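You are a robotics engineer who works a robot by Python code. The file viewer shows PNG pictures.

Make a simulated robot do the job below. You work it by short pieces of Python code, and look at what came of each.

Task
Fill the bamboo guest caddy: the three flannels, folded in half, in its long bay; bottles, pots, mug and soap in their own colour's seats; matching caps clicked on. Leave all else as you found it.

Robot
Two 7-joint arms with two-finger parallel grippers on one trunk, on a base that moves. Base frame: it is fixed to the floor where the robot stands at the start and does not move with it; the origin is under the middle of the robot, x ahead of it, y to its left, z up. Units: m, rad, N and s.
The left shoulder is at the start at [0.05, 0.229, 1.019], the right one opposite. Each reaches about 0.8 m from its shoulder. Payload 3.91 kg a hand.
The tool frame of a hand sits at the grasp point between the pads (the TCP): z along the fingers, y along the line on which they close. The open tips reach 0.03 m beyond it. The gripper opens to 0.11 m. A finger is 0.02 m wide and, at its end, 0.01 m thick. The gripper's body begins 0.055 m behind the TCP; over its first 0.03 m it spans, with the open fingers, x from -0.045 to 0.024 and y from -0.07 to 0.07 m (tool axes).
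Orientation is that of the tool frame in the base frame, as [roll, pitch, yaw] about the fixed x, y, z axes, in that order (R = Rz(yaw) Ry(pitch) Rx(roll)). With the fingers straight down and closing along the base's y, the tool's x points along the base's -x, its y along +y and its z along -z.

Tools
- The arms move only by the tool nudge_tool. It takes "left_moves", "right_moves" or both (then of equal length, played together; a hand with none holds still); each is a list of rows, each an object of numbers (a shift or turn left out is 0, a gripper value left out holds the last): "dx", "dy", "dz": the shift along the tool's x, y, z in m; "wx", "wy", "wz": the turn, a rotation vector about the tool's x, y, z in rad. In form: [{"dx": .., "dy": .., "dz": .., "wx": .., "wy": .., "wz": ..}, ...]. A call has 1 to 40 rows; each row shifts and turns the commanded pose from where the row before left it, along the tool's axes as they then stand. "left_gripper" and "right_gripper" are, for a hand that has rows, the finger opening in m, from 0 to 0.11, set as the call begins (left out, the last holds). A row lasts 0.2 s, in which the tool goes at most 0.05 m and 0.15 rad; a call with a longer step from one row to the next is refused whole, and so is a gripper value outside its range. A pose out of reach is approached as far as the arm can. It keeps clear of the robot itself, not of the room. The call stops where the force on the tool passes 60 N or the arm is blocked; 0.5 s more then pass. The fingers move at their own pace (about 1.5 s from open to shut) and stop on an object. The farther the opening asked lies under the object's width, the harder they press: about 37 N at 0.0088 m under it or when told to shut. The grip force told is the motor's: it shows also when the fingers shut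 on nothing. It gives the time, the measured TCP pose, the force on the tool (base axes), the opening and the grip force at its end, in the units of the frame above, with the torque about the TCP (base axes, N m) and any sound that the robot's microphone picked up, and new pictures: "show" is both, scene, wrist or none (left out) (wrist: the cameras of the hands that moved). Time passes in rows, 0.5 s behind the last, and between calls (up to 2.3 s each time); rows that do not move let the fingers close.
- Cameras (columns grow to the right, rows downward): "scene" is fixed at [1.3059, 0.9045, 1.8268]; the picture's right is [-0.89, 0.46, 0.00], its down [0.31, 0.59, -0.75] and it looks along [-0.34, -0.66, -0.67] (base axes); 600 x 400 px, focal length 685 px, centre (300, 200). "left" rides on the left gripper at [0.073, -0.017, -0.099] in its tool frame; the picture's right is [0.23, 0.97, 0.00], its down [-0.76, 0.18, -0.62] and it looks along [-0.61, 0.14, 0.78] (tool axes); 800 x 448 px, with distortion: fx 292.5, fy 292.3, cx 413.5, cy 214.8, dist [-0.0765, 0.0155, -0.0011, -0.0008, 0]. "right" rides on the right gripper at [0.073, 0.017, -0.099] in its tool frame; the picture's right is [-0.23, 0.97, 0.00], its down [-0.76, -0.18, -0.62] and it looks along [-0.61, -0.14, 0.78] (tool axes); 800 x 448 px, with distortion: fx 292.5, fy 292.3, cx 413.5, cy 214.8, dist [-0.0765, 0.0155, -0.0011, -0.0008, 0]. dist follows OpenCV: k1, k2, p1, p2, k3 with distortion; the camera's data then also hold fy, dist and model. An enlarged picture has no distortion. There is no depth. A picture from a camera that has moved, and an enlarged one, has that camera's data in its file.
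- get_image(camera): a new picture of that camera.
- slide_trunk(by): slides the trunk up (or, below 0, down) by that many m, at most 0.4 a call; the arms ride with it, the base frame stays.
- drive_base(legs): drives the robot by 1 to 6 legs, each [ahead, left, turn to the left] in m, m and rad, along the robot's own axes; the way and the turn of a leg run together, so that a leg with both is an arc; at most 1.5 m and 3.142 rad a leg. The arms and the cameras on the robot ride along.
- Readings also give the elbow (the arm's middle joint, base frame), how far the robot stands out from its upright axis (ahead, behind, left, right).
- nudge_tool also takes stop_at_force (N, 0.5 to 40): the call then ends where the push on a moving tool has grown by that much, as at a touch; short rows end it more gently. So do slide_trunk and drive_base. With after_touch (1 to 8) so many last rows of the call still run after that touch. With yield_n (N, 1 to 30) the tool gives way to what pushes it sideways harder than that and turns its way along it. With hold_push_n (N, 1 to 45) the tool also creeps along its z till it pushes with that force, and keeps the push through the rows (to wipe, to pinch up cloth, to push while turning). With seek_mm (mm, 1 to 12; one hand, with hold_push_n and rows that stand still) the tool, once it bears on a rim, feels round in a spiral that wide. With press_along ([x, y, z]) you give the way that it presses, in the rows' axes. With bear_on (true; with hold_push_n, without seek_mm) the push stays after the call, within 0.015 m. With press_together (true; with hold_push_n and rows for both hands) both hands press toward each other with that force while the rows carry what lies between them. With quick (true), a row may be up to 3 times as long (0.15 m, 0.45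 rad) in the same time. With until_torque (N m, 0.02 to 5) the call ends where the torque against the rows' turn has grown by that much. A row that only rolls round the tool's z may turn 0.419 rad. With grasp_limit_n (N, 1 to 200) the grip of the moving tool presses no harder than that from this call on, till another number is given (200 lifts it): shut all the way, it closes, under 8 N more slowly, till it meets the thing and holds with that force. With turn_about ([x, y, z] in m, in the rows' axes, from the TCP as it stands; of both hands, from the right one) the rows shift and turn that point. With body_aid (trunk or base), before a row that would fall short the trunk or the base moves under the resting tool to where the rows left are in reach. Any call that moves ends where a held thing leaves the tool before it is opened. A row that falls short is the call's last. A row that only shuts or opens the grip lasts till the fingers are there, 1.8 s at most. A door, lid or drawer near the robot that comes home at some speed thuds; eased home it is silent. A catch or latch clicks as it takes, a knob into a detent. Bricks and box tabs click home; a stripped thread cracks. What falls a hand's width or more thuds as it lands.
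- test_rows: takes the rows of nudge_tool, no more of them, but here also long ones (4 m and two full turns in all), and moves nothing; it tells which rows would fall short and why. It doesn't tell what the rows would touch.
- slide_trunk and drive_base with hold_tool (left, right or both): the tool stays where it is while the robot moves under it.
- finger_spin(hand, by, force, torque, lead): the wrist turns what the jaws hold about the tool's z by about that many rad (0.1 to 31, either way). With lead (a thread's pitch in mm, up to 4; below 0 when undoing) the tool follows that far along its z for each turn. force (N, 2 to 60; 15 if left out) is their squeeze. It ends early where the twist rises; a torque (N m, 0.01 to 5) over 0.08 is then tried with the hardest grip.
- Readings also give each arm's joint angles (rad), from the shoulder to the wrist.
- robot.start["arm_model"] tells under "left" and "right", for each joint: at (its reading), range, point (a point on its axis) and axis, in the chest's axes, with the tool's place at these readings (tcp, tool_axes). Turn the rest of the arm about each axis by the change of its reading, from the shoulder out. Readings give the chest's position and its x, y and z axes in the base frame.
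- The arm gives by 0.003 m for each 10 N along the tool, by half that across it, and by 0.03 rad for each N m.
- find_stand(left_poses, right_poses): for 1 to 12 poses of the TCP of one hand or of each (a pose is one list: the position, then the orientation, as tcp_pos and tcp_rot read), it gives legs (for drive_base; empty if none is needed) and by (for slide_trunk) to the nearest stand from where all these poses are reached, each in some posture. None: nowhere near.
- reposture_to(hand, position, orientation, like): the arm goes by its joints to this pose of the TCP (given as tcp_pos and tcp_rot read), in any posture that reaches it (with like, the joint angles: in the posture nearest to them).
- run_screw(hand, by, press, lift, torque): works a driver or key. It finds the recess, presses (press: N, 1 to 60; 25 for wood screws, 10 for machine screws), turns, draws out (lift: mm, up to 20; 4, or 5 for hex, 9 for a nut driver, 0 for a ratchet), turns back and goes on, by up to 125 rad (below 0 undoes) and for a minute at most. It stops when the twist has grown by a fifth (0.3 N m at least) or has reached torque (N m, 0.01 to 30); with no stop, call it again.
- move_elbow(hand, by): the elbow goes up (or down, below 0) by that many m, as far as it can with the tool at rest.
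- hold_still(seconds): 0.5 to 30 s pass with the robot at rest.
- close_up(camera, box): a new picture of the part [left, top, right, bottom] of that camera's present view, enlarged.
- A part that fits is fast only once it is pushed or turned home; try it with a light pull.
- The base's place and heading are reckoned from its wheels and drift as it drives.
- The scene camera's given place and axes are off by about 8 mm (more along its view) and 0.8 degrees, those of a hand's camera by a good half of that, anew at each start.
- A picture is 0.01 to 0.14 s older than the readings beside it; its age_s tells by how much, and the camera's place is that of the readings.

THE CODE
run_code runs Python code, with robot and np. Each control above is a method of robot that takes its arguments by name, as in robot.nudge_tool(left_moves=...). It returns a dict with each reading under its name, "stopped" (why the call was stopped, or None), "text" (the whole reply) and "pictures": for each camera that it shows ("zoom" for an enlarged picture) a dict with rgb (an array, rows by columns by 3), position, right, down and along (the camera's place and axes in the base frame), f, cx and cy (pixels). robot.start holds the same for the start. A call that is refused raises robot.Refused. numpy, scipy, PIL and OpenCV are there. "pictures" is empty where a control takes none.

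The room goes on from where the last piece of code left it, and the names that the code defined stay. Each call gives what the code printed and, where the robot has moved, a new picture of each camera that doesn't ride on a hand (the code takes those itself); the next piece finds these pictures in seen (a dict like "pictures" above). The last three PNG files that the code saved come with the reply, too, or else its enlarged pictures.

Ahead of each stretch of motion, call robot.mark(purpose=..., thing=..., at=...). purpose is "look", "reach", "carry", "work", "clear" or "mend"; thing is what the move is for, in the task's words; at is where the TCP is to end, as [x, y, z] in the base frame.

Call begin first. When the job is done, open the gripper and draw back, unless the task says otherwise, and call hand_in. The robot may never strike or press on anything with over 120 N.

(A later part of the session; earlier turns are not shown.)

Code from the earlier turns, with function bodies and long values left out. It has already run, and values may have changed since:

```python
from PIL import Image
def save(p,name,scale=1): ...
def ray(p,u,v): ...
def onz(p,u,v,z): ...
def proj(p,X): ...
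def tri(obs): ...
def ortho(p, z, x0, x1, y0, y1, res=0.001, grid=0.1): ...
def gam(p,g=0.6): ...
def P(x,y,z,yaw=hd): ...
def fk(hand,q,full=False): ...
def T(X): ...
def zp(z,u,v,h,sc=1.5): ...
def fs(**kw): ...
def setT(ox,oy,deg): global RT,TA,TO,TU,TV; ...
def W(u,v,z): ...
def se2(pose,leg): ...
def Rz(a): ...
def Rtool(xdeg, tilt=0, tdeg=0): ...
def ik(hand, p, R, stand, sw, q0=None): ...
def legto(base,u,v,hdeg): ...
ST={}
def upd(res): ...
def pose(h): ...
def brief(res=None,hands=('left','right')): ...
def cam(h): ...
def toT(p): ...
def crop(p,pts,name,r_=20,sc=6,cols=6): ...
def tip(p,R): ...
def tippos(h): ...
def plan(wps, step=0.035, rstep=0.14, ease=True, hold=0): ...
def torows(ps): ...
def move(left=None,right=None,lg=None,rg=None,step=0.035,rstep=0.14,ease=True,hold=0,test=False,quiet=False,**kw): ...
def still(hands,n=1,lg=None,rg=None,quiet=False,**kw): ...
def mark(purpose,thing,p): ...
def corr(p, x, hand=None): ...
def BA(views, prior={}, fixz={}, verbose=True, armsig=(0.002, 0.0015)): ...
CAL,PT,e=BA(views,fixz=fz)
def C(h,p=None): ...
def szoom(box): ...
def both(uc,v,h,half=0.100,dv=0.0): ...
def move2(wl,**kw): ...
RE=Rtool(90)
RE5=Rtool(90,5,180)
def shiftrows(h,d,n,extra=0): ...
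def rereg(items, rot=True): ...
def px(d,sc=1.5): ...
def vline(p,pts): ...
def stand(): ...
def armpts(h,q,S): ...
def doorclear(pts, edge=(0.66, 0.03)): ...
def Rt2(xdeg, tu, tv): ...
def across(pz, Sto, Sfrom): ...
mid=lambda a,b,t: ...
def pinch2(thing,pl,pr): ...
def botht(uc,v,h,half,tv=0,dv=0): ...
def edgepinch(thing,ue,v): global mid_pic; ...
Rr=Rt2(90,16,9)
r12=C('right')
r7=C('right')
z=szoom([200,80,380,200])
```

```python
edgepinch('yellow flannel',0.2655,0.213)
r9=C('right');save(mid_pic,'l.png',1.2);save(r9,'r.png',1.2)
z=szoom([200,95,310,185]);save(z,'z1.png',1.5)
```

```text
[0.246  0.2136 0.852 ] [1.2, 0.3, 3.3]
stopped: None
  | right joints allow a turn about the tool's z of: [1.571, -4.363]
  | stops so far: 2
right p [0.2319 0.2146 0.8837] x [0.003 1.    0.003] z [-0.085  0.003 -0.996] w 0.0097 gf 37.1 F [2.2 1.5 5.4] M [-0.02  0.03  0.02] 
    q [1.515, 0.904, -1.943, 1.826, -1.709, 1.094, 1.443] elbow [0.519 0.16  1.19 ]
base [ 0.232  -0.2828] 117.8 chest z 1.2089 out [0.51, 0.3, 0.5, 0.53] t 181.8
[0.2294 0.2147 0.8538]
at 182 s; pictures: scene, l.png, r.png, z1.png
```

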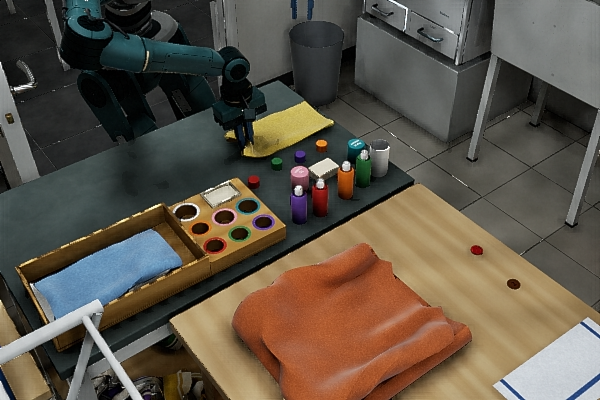

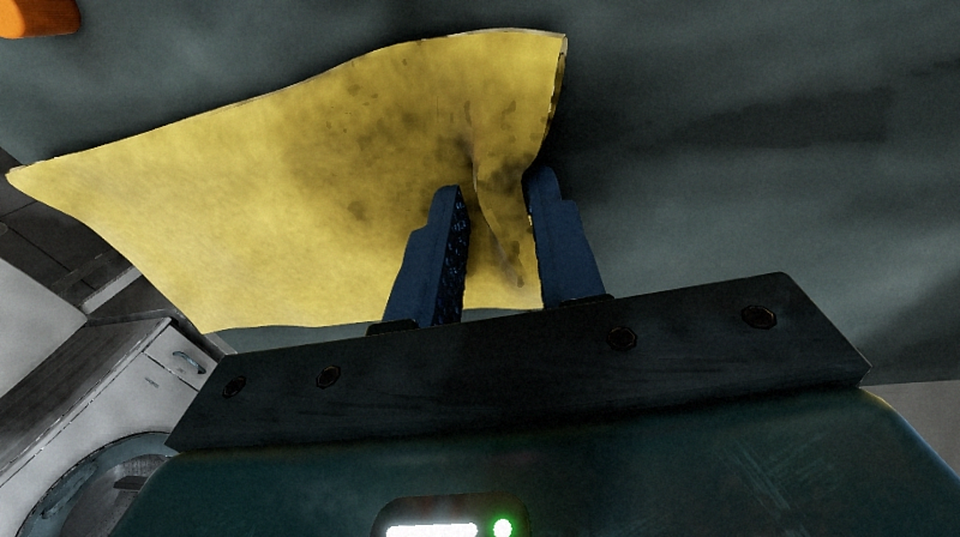

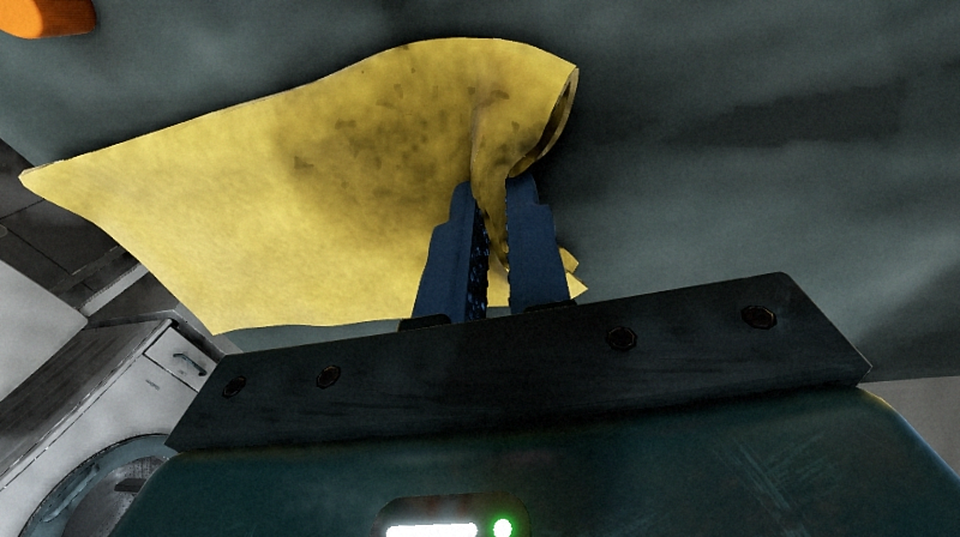

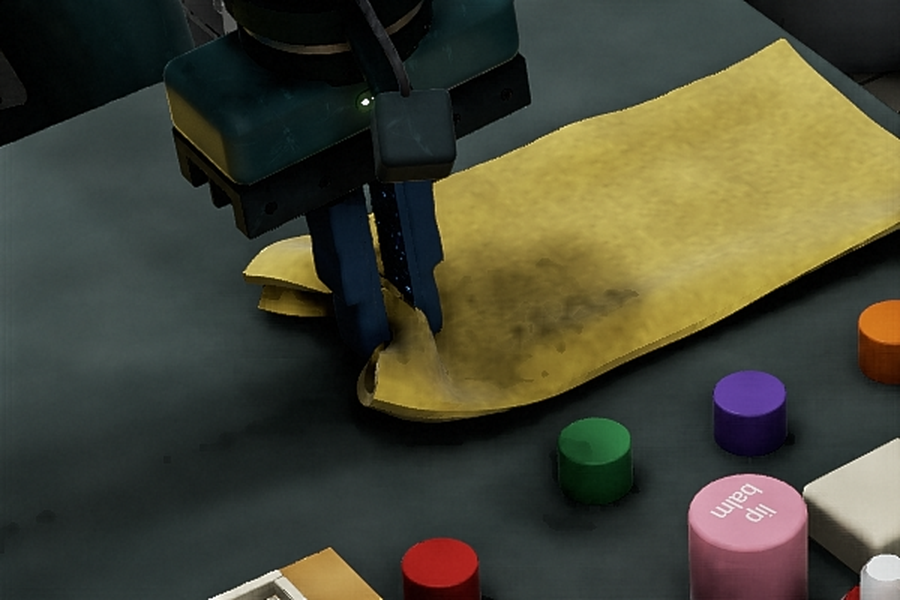

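```python
mark('carry','yellow flannel',(0.54,0.43,1.15))
move(right=[tip((0.226,0.213,0.89),RE5),tip((0.195,0.208,0.97),RE),tip((0.15,0.205,1.06),RE),tip((0.16,0.215,1.135),RE),tip((0.22,0.27,1.155),RE)],step=0.025,quiet=True)
z=szoom([150,0,370,190]);save(z,'z2.png',1.5)
print(ST['right_width'])
move(right=[tip((0.32,0.36,1.155),RE),tip((0.44,0.42,1.15),Rt2(90,-3,2)),tip((0.53,0.432,1.145),Rt2(90,-8,4)),tip((0.538,0.432,1.12),Rt2(90,-8,4))],step=[0.03,0.03,0.02,0.012])
r12=C('right');save(r12,'r.png',1.2)
z=szoom([60,120,280,320]);save(z,'z1.png',1.8)
```

```text
0.0086
stopped: None
  | right joints allow a turn about the tool's z of: [2.793, -2.967]
  | stops so far: 2
right p [0.5406 0.4314 1.1494] x [-0.005  0.998  0.066] z [-0.134  0.065 -0.989] w 0.0086 gf 33.3 F [-0.1  0.3 -0.5] M [-0.05 -0.04  0.01] 
    q [1.934, 1.089, -1.705, 0.714, -1.477, 1.742, 0.115] elbow [0.574 0.127 1.264]
base [ 0.232  -0.2828] 117.8 chest z 1.2088 out [0.55, 0.3, 0.5, 0.69] t 189.8
at 190 s; pictures: scene, z2.png, r.png, z1.png
```

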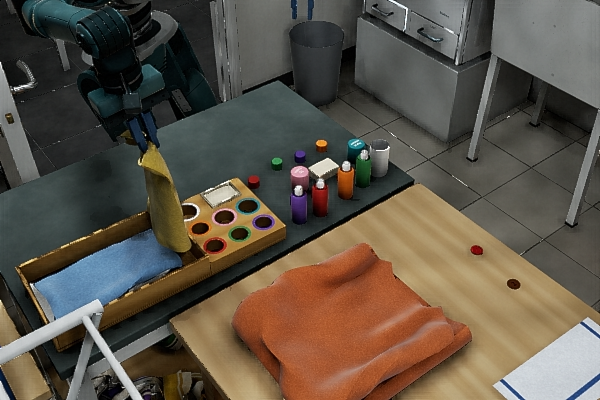

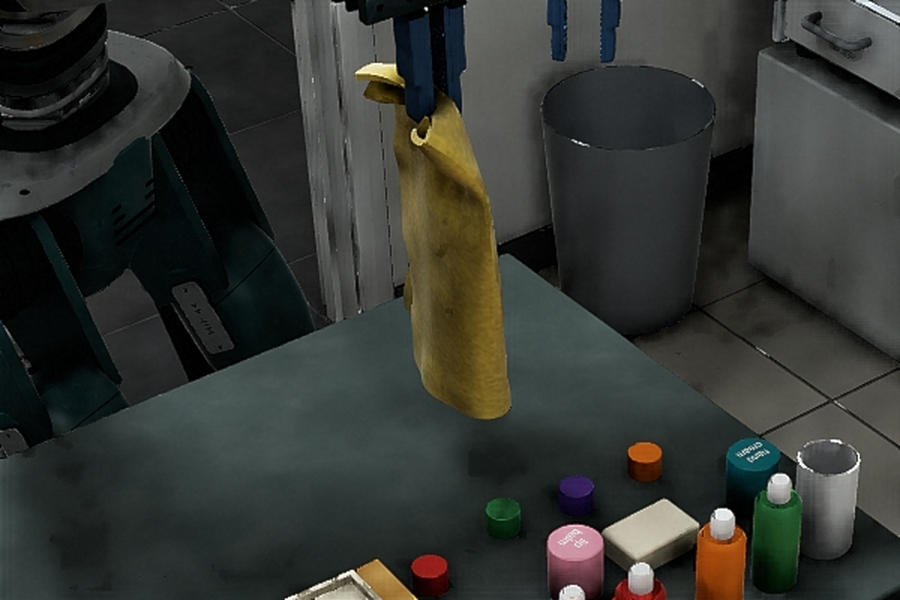

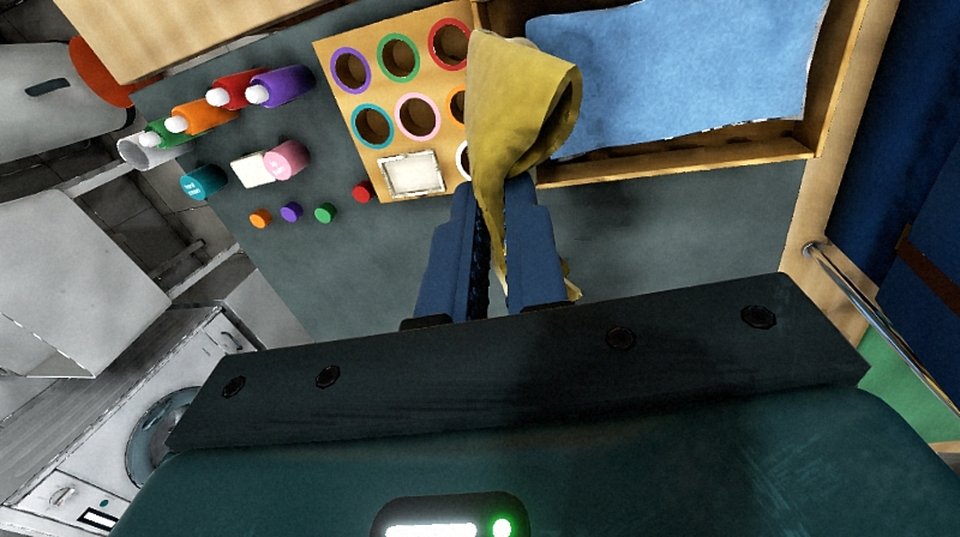

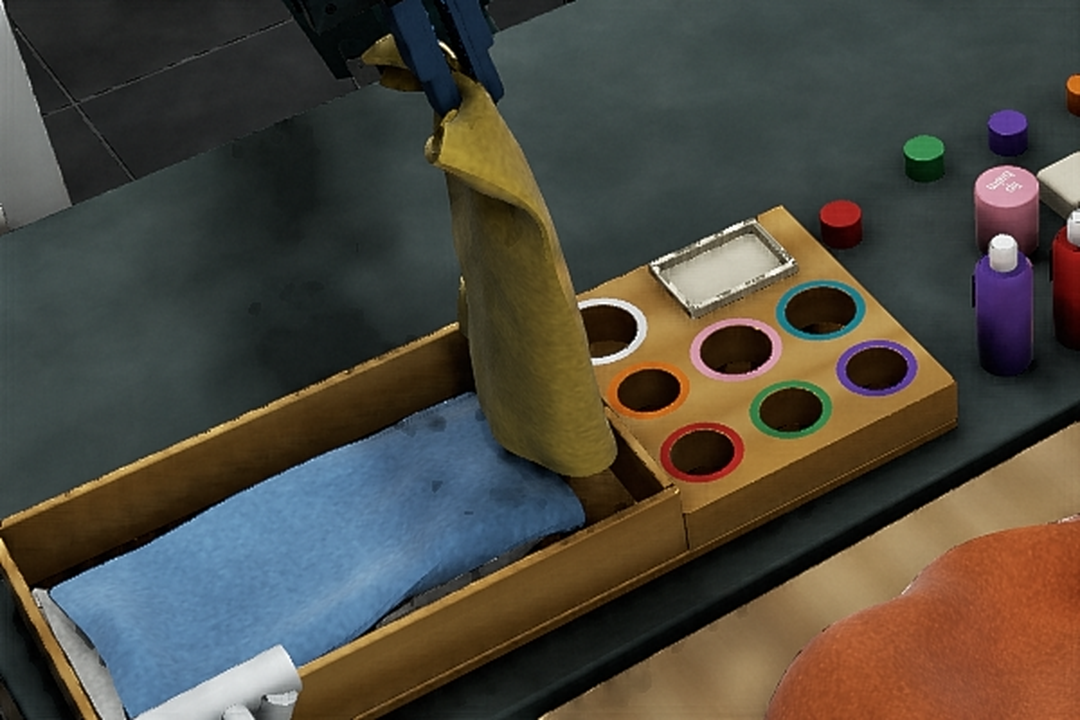

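```python
mark('carry','yellow flannel',(0.724,0.415,0.925))
move(right=[tip((0.552,0.434,1.088),Rt2(90,-8,5)),tip((0.594,0.432,1.043),Rt2(90,-6,5)),tip((0.644,0.428,0.992),Rt2(90,2,6))],step=0.015)
r12=C('right');save(r12,'r.png',1.2)
z=szoom([10,140,250,340]);save(z,'z1.png',1.8)
```

```text
stopped: None
  | right joints allow a turn about the tool's z of: [2.967, -2.967]
  | stops so far: 2
right p [0.6425 0.425  1.0213] x [-0.005  0.994  0.106] z [ 0.032  0.106 -0.994] w 0.0086 gf 32.9 F [0.4 0.3 0.4] M [-0.05  0.08  0.01] 
    q [1.679, 1.258, -1.751, 0.763, -1.524, 1.435, -0.01] elbow [0.613 0.105 1.217]
base [ 0.232  -0.2828] 117.8 chest z 1.2088 out [0.5, 0.3, 0.5, 0.76] t 193.0
at 193 s; pictures: scene, r.png, z1.png
```

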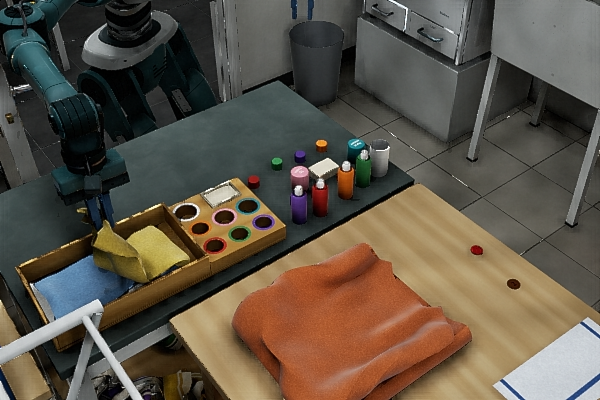

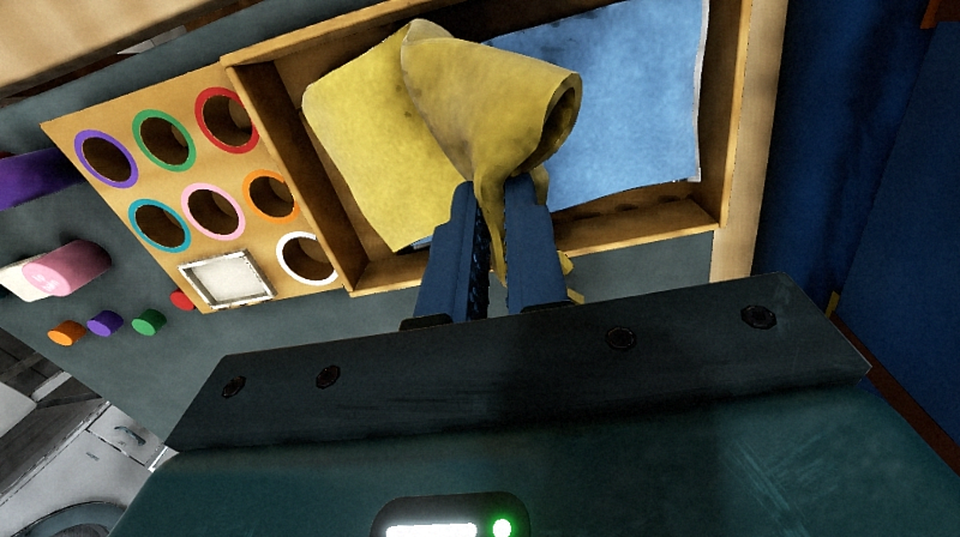

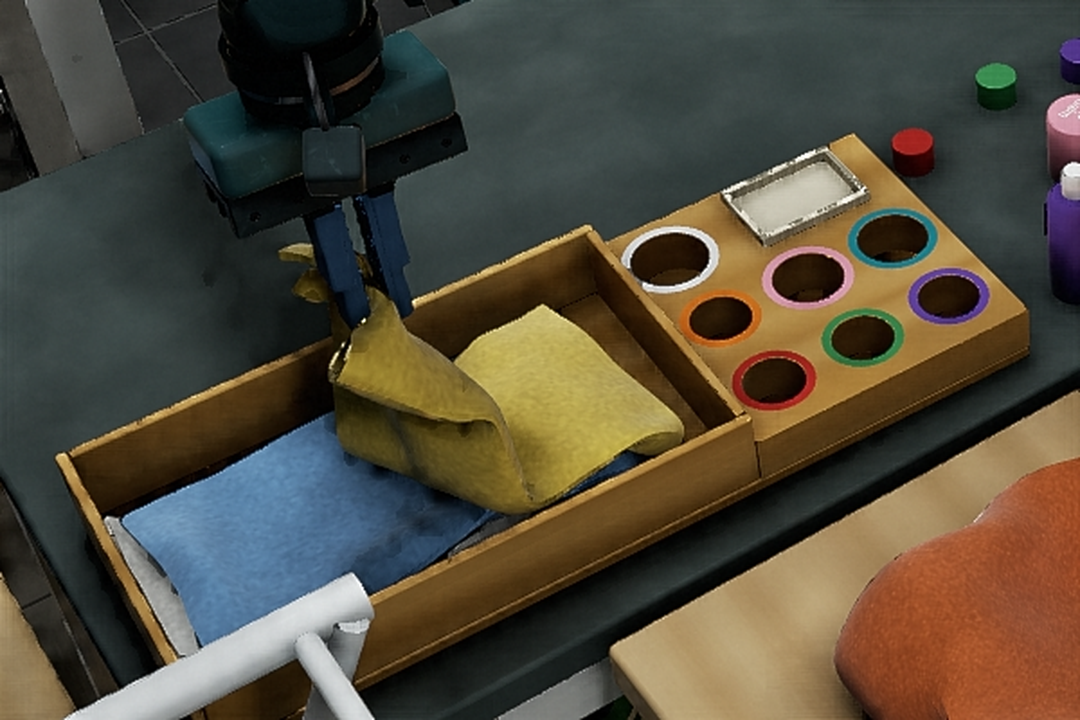

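```python
move(right=[tip((0.697,0.424,0.94),Rt2(90,10,8)),tip((0.726,0.422,0.908),Rt2(90,15,9)),tip((0.735,0.422,0.895),Rt2(90,16,9))],step=0.015)
r12=C('right');save(r12,'r.png',1.2)
z=szoom([10,170,250,370]);save(z,'z1.png',1.8)
Image.fromarray(ortho(z,0.885,0.45,0.85,0.28,0.55,0.0005,0.05)).save('o.png')
```

```text
stopped: None
  | right joints allow a turn about the tool's z of: [2.967, -2.967]
  | stops so far: 2
right p [0.7266 0.4168 0.9238] x [0.008 0.988 0.156] z [ 0.271  0.148 -0.951] w 0.0086 gf 32.6 F [0.2 1.  2.4] M [-0.12  0.18 -0.03] 
    q [1.396, 1.243, -1.82, 0.635, -1.541, 1.103, -0.024] elbow [0.61  0.106 1.183]
base [ 0.232  -0.2828] 117.8 chest z 1.2088 out [0.46, 0.3, 0.5, 0.81] t 195.5
at 196 s; pictures: scene, r.png, z1.png, o.png
```

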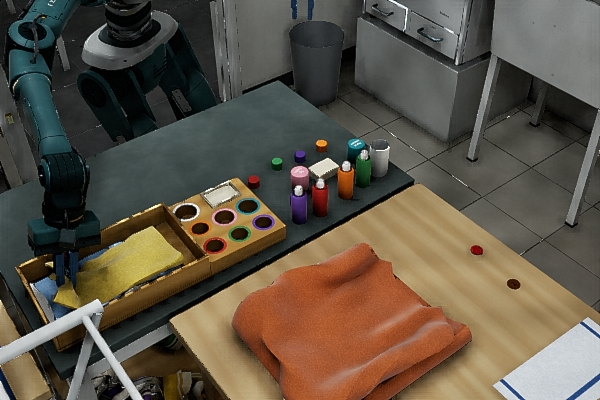

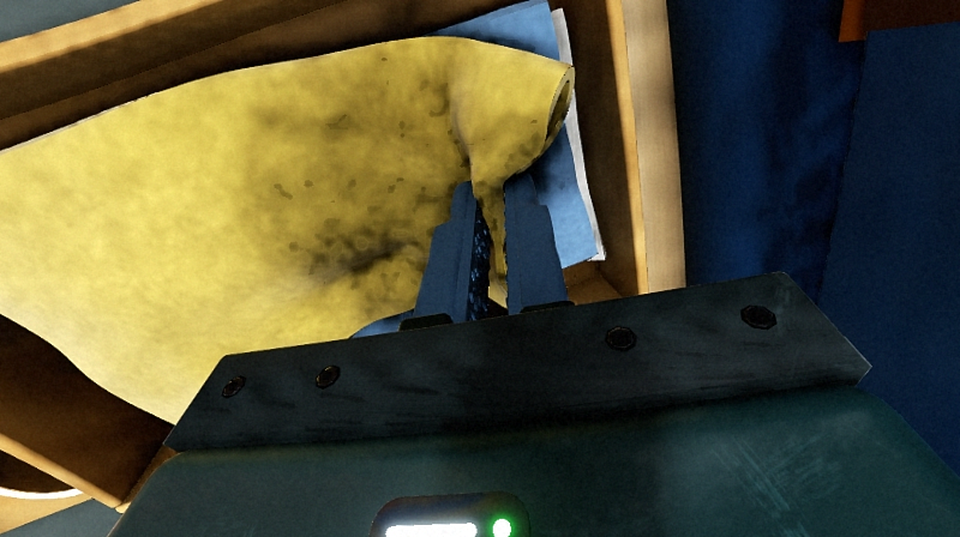

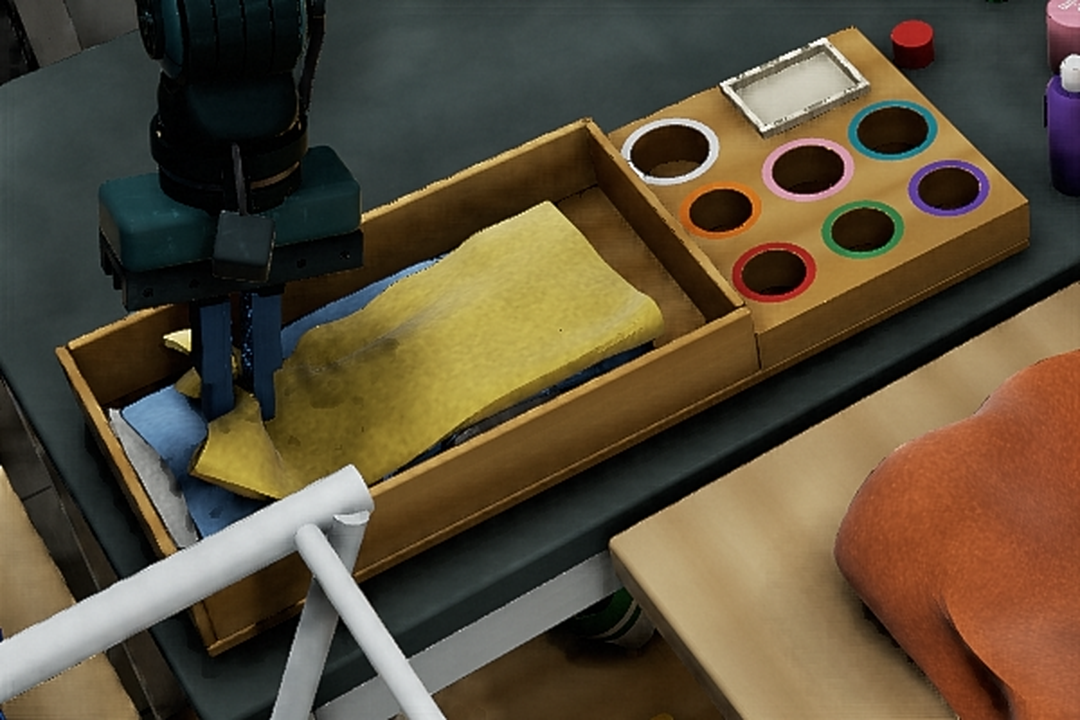

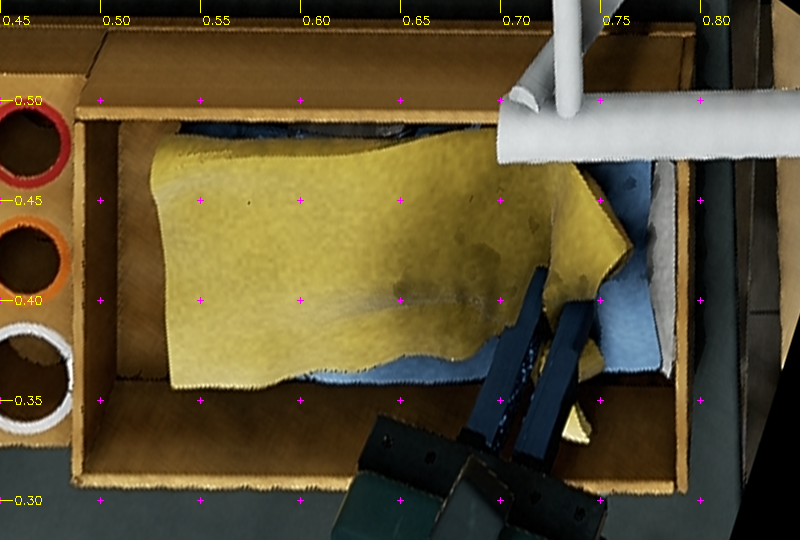

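```python
mark('clear','yellow flannel',(0.66,0.415,1.03))
move(right=[tip((0.737,0.422,0.900),Rr),tip((0.741,0.422,0.905),Rr)],rg=0.036,step=0.002,ease=False,quiet=True)
move(right=[tip((0.742,0.422,0.94),Rr),tip((0.68,0.41,1.0),Rt2(90,8,5))],step=0.025)
r12=C('right');save(r12,'r.png',1.2)
z=szoom([10,200,200,340]);save(z,'z1.png',1.8)
Image.fromarray(np.hstack([ortho(z,0.886,0.47,0.82,0.3,0.53,0.0006,0.05),ortho(r12,0.884,0.47,0.82,0.3,0.53,0.0006,0.05)])).save('o.png')
```

```text
stopped: None
  | right joints allow a turn about the tool's z of: [2.967, -2.967]
  | stops so far: 2
right p [0.6756 0.4071 1.03  ] x [-0.005  0.996  0.092] z [ 0.139  0.092 -0.986] w 0.0356 gf 0.1 F [0.7 0.5 0.6] M [-0.07  0.08 -0.01] 
    q [1.761, 1.328, -1.822, 0.846, -1.632, 1.461, 0.01] elbow [0.629 0.09  1.221]
base [ 0.232  -0.2828] 117.8 chest z 1.2087 out [0.48, 0.3, 0.5, 0.77] t 198.7
at 199 s; pictures: scene, r.png, z1.png, o.png
```

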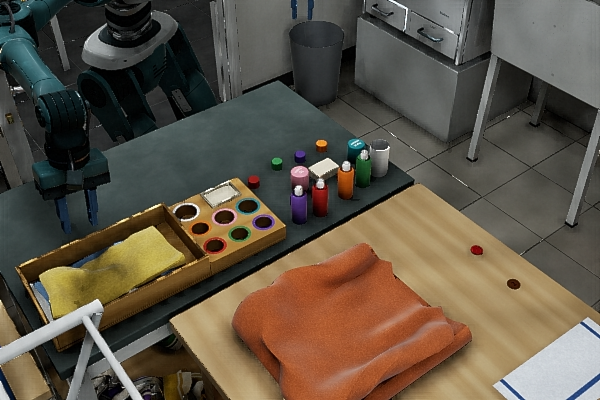

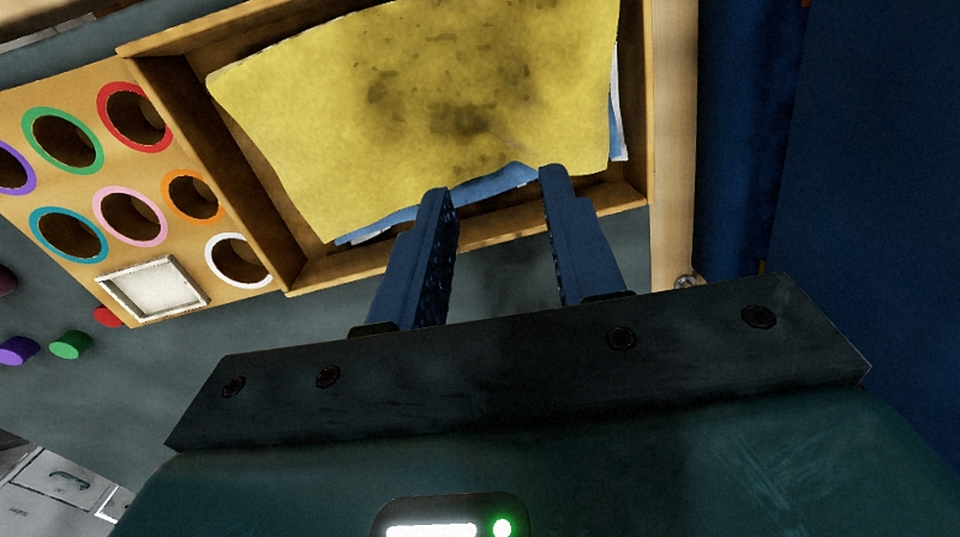

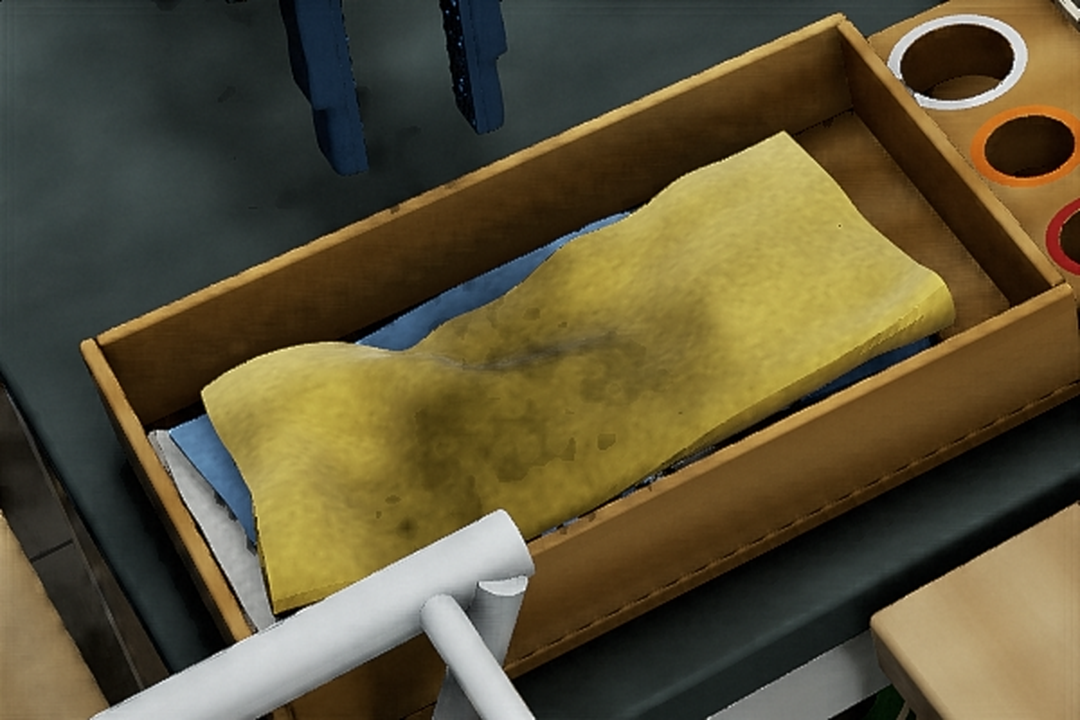

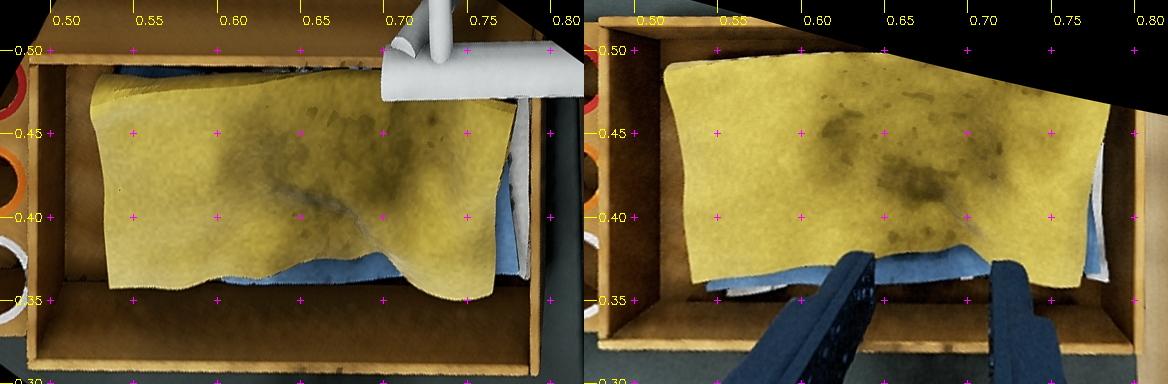

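```python
z=szoom([25,255,115,325]);save(gam(z,0.7),'z1.png',2)
zz=robot.close_up(camera='right',box=[380,40,560,170])['pictures']['zoom'];save(gam(zz,0.8),'r.png',1.5)
print('door',doorclear(armpts('right',ST['right_joint angles'],stand()),(0.657,0.012)))
```

```text
door 0.07371121336704244
at 199 s; pictures: z1.png, r.png
```

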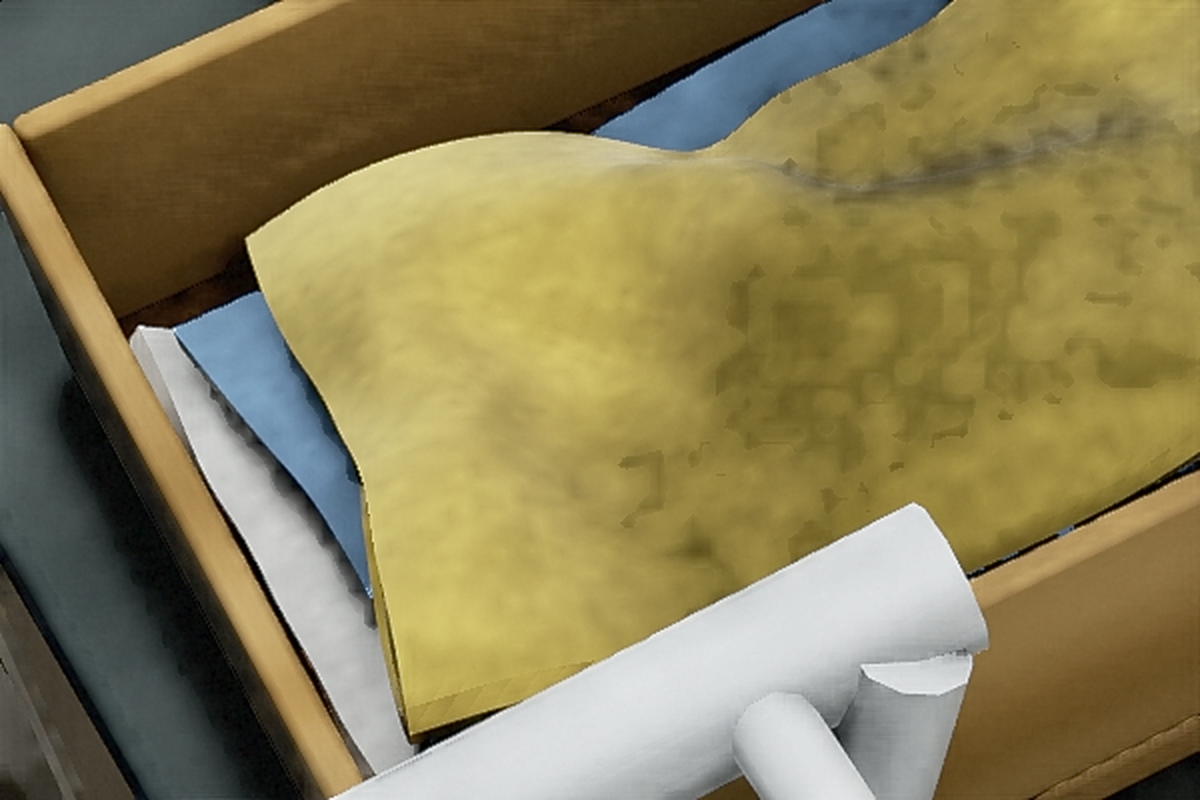

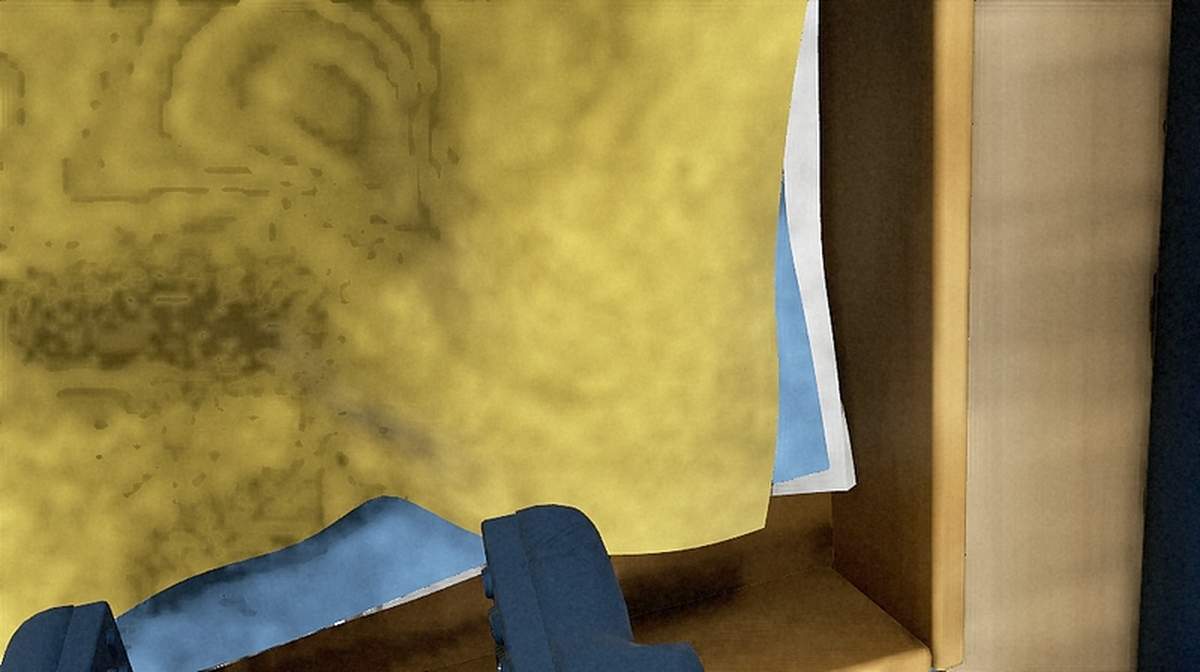

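```python
def campose(h,p,R):
    sg=1 if h=='left' else -1
    q=dict(cam_nom[h]);q['position']=p+R@cam_nom[h]['position']
    for k_ in('right','down','along'): q[k_]=R@cam_nom[h][k_]
    return q
cam_nom={}
for h in('left','right'):
    c=C(h);p,R=pose(h);d={k_:v for k_,v in c.items() if k_!='rgb'};d['position']=R.T@(c['position']-p)
    for k_ in('right','down','along'): d[k_]=R.T@c[k_]
    cam_nom[h]=d
for xd,tl,az in [(115,35,28),(100,40,30),(90,40,40),(100,50,40),(80,50,40)]:
    pz=tip((0.33,0.15,0.98),Rtool(xd,tl,az));c=campose('right',*pz)
    qq,e,er,el=ik('right',*pz,stand(),10,np.array(ST['right_joint angles']))
    print(xd,tl,az,c['position'],proj(c,[[0.75,0.37,0.89],[0.55,0.36,0.89]]).round(0).tolist(),qq.round(2),round(e,3),el.round(2),round(doorclear(armpts('right',qq,stand())),3))
print(pose('left')[0])
```

```text
115 35 28 [0.244  0.182  1.0991] [[659.0, -21.0], [584.0, -84.0]] [ 1.69  0.84 -1.89  2.26 -1.75  1.95  1.45] 0.0 [0.5  0.17 1.23] 0.189
100 40 30 [0.2511 0.174  1.1057] [[623.0, -81.0], [524.0, -113.0]] [ 1.68  0.78 -1.91  2.25 -1.78  2.01  1.78] 0.0 [0.48 0.17 1.23] 0.202
90 40 40 [0.2695 0.1563 1.1175] [[630.0, -113.0], [509.0, -110.0]] [ 1.66  0.81 -1.91  2.34 -1.89  2.01  2.01] 0.0 [0.49 0.17 1.22] 0.197
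100 50 40 [0.2417 0.1448 1.1016] [[571.0, -16.0], [486.0, -41.0]] [ 1.77  0.62 -2.12  2.3  -1.84  2.01  1.98] 0.0 [0.44 0.18 1.25] 0.231
80 50 40 [0.2617 0.1362 1.1132] [[557.0, -85.0], [453.0, -66.0]] [ 1.77  0.62 -2.12  2.3  -1.84  2.01  2.33] 0.0 [0.44 0.18 1.25] 0.231
[-0.08    0.0093  1.03  ]
at 199 s; pictures: none, as the robot has not moved
```

```python
for xd,tl,az,pt in [(210,40,30,(0.36,0.2,0.98)),(210,45,30,(0.36,0.2,0.98)),(230,40,40,(0.36,0.2,0.98)),(180,35,20,(0.36,0.2,0.98)),(180,45,20,(0.36,0.17,0.98))]:
    pz=tip(pt,Rtool(xd,tl,az));c=campose('right',*pz)
    qq,e,er,el=ik('right',*pz,stand(),10,np.array(ST['right_joint angles']))
    print(xd,tl,az,c['position'],proj(c,[[0.77,0.37,0.89],[0.55,0.36,0.89]]).round(0).tolist(),qq.round(2),round(e,3),el.round(2),round(doorclear(armpts('right',qq,stand())),3))
```

```text
210 40 30 [0.2328 0.1436 1.0369] [[419.0, 202.0], [469.0, 157.0]] [ 1.67  0.93 -1.9   2.18 -1.92  1.99 -0.38] 0.0 [0.53 0.16 1.22] 0.169
210 45 30 [0.2289 0.1414 1.0246] [[416.0, 183.0], [466.0, 140.0]] [ 1.71  0.86 -1.99  2.16  1.23 -2.01  2.82] 0.0 [0.51 0.16 1.23] 0.184
230 40 40 [0.2515 0.1122 1.0359] [[357.0, 200.0], [421.0, 166.0]] [ 1.68  0.98 -1.92  2.27 -2.02  1.95 -0.68] 0.0 [0.54 0.15 1.22] 0.158
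180 35 20 [0.2294 0.1925 1.054 ] [[512.0, 195.0], [536.0, 131.0]] [ 1.7   0.96 -1.89  2.11 -1.79  1.94  0.04] 0.0 [0.53 0.15 1.23] 0.163
180 45 20 [0.2191 0.1588 1.0311] [[508.0, 153.0], [542.0, 90.0]] [ 1.74  0.81 -2.03  2.15 -1.73  2.01  0.25] 0.0 [0.49 0.17 1.24] 0.196
at 199 s; pictures: none, as the robot has not moved
```

```python
def checkpath(wps,sw=8):
    pl=plan({'right':wps})['right'];qq=np.array(ST['right_joint angles']);S=stand();out=[]
    for pz in pl[::2]+[pl[-1]]:
        qq,e,er,el=ik('right',*pz,S,sw,qq);out.append(round(doorclear(armpts('right',qq,S),(0.657,0.012)),3))
    return out
wps=[tip((0.60,0.44,1.0),Rtool(110,8,30)),tip((0.42,0.37,1.0),Rtool(160,18,32)),tip((0.35,0.2,1.01),Rtool(210,35,32))]
print(checkpath(wps))
mark('look','yellow flannel',wps[-1][0])
move(right=wps,rg=0.08)
r16=C('right');save(r16,'r.png',1.2)
uv=proj(r16,[0.70,0.38,0.89]);print(uv)
zz=robot.close_up(camera='right',box=[int(uv[0]-60),int(uv[1]-40),int(uv[0]+70),int(uv[1]+33)])['pictures']['zoom'];save(gam(zz,0.7),'z1.png',1.6)
```

```text
[np.float64(0.074), np.float64(0.099), np.float64(0.111), np.float64(0.106), np.float64(0.113), np.float64(0.126), np.float64(0.126), np.float64(0.135), np.float64(0.156), np.float64(0.162)]
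stopped: None
  | right joints allow a turn about the tool's z of: [3.316, -2.618]
  | stops so far: 2
right p [0.3358 0.1919 1.0338] x [-0.713 -0.4   -0.576] z [ 0.49   0.304 -0.817] w 0.0802 gf 0.0 F [0.7 1.4 2. ] M [-0.24  0.18 -0.05] 
    q [1.92, 0.932, -2.044, 2.194, -1.768, 1.859, -0.401] elbow [0.532 0.149 1.268]
base [ 0.232  -0.2828] 117.8 chest z 1.209 out [0.46, 0.3, 0.5, 0.54] t 202.5
[433.6734 195.4344]
at 202 s; pictures: scene, r.png, z1.png
```

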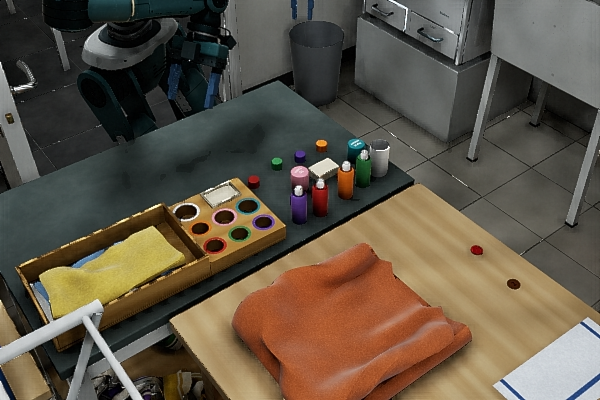

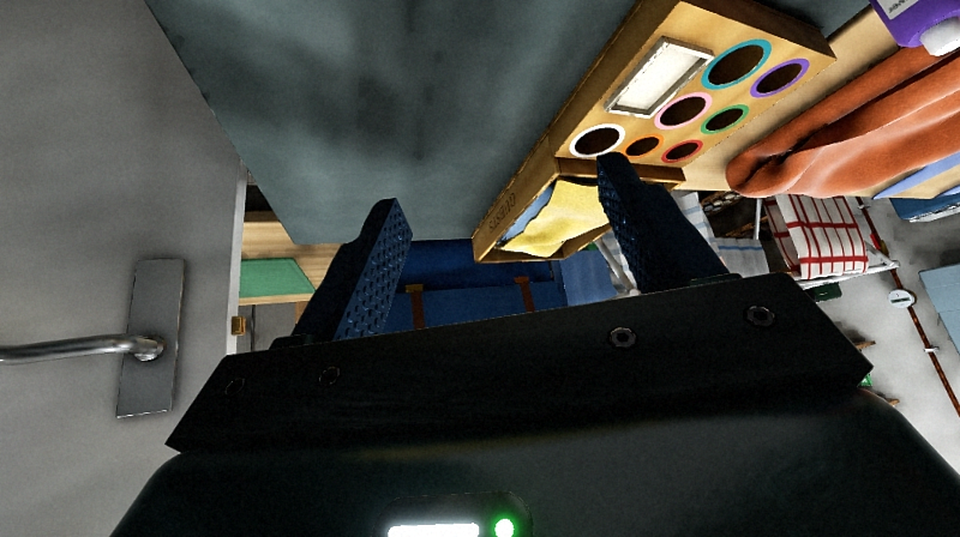

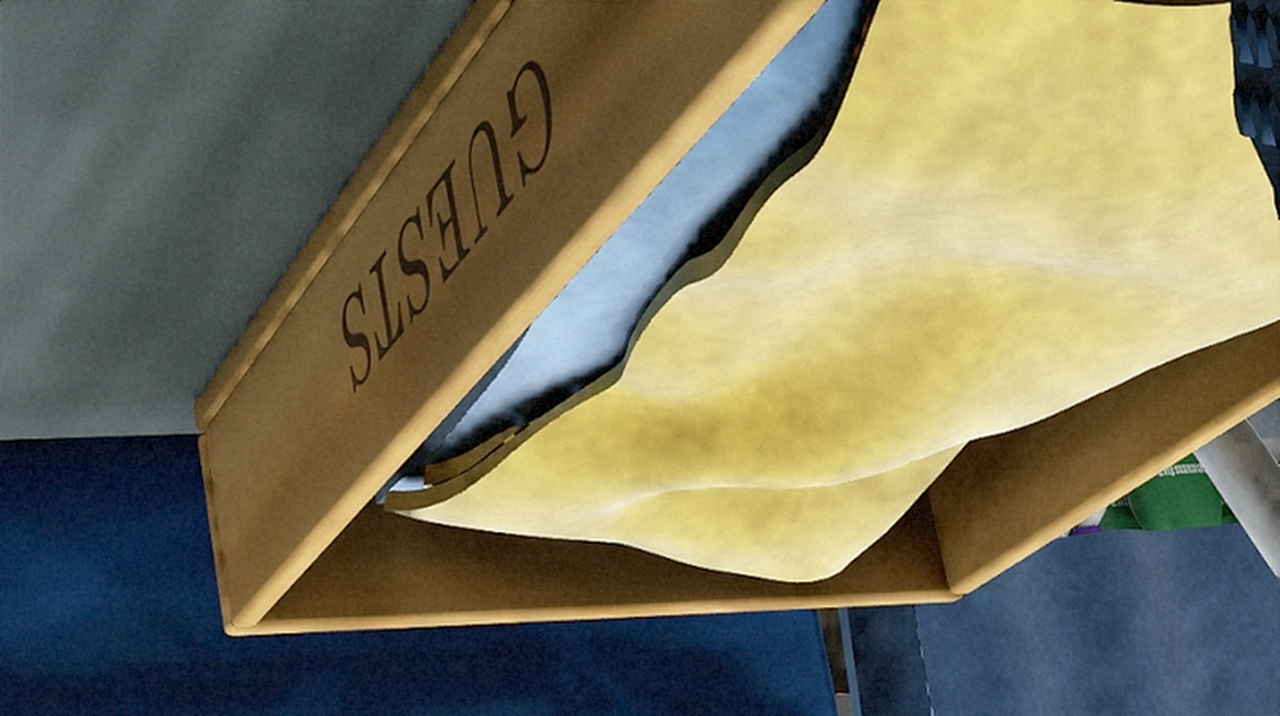

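```python
zz=robot.close_up(camera='right',box=[400,150,490,215])['pictures']['zoom']
q_=gam(zz,0.45);Image.fromarray(q_['rgb'][::-1,::-1]).resize((1440,806),Image.LANCZOS).save('z1.png')
z=szoom([25,215,195,325]);save(z,'z2.png',2)
ZZ=corr(toT(zz),CAL['right'])
```

```text
at 202 s; pictures: z1.png, z2.png
```

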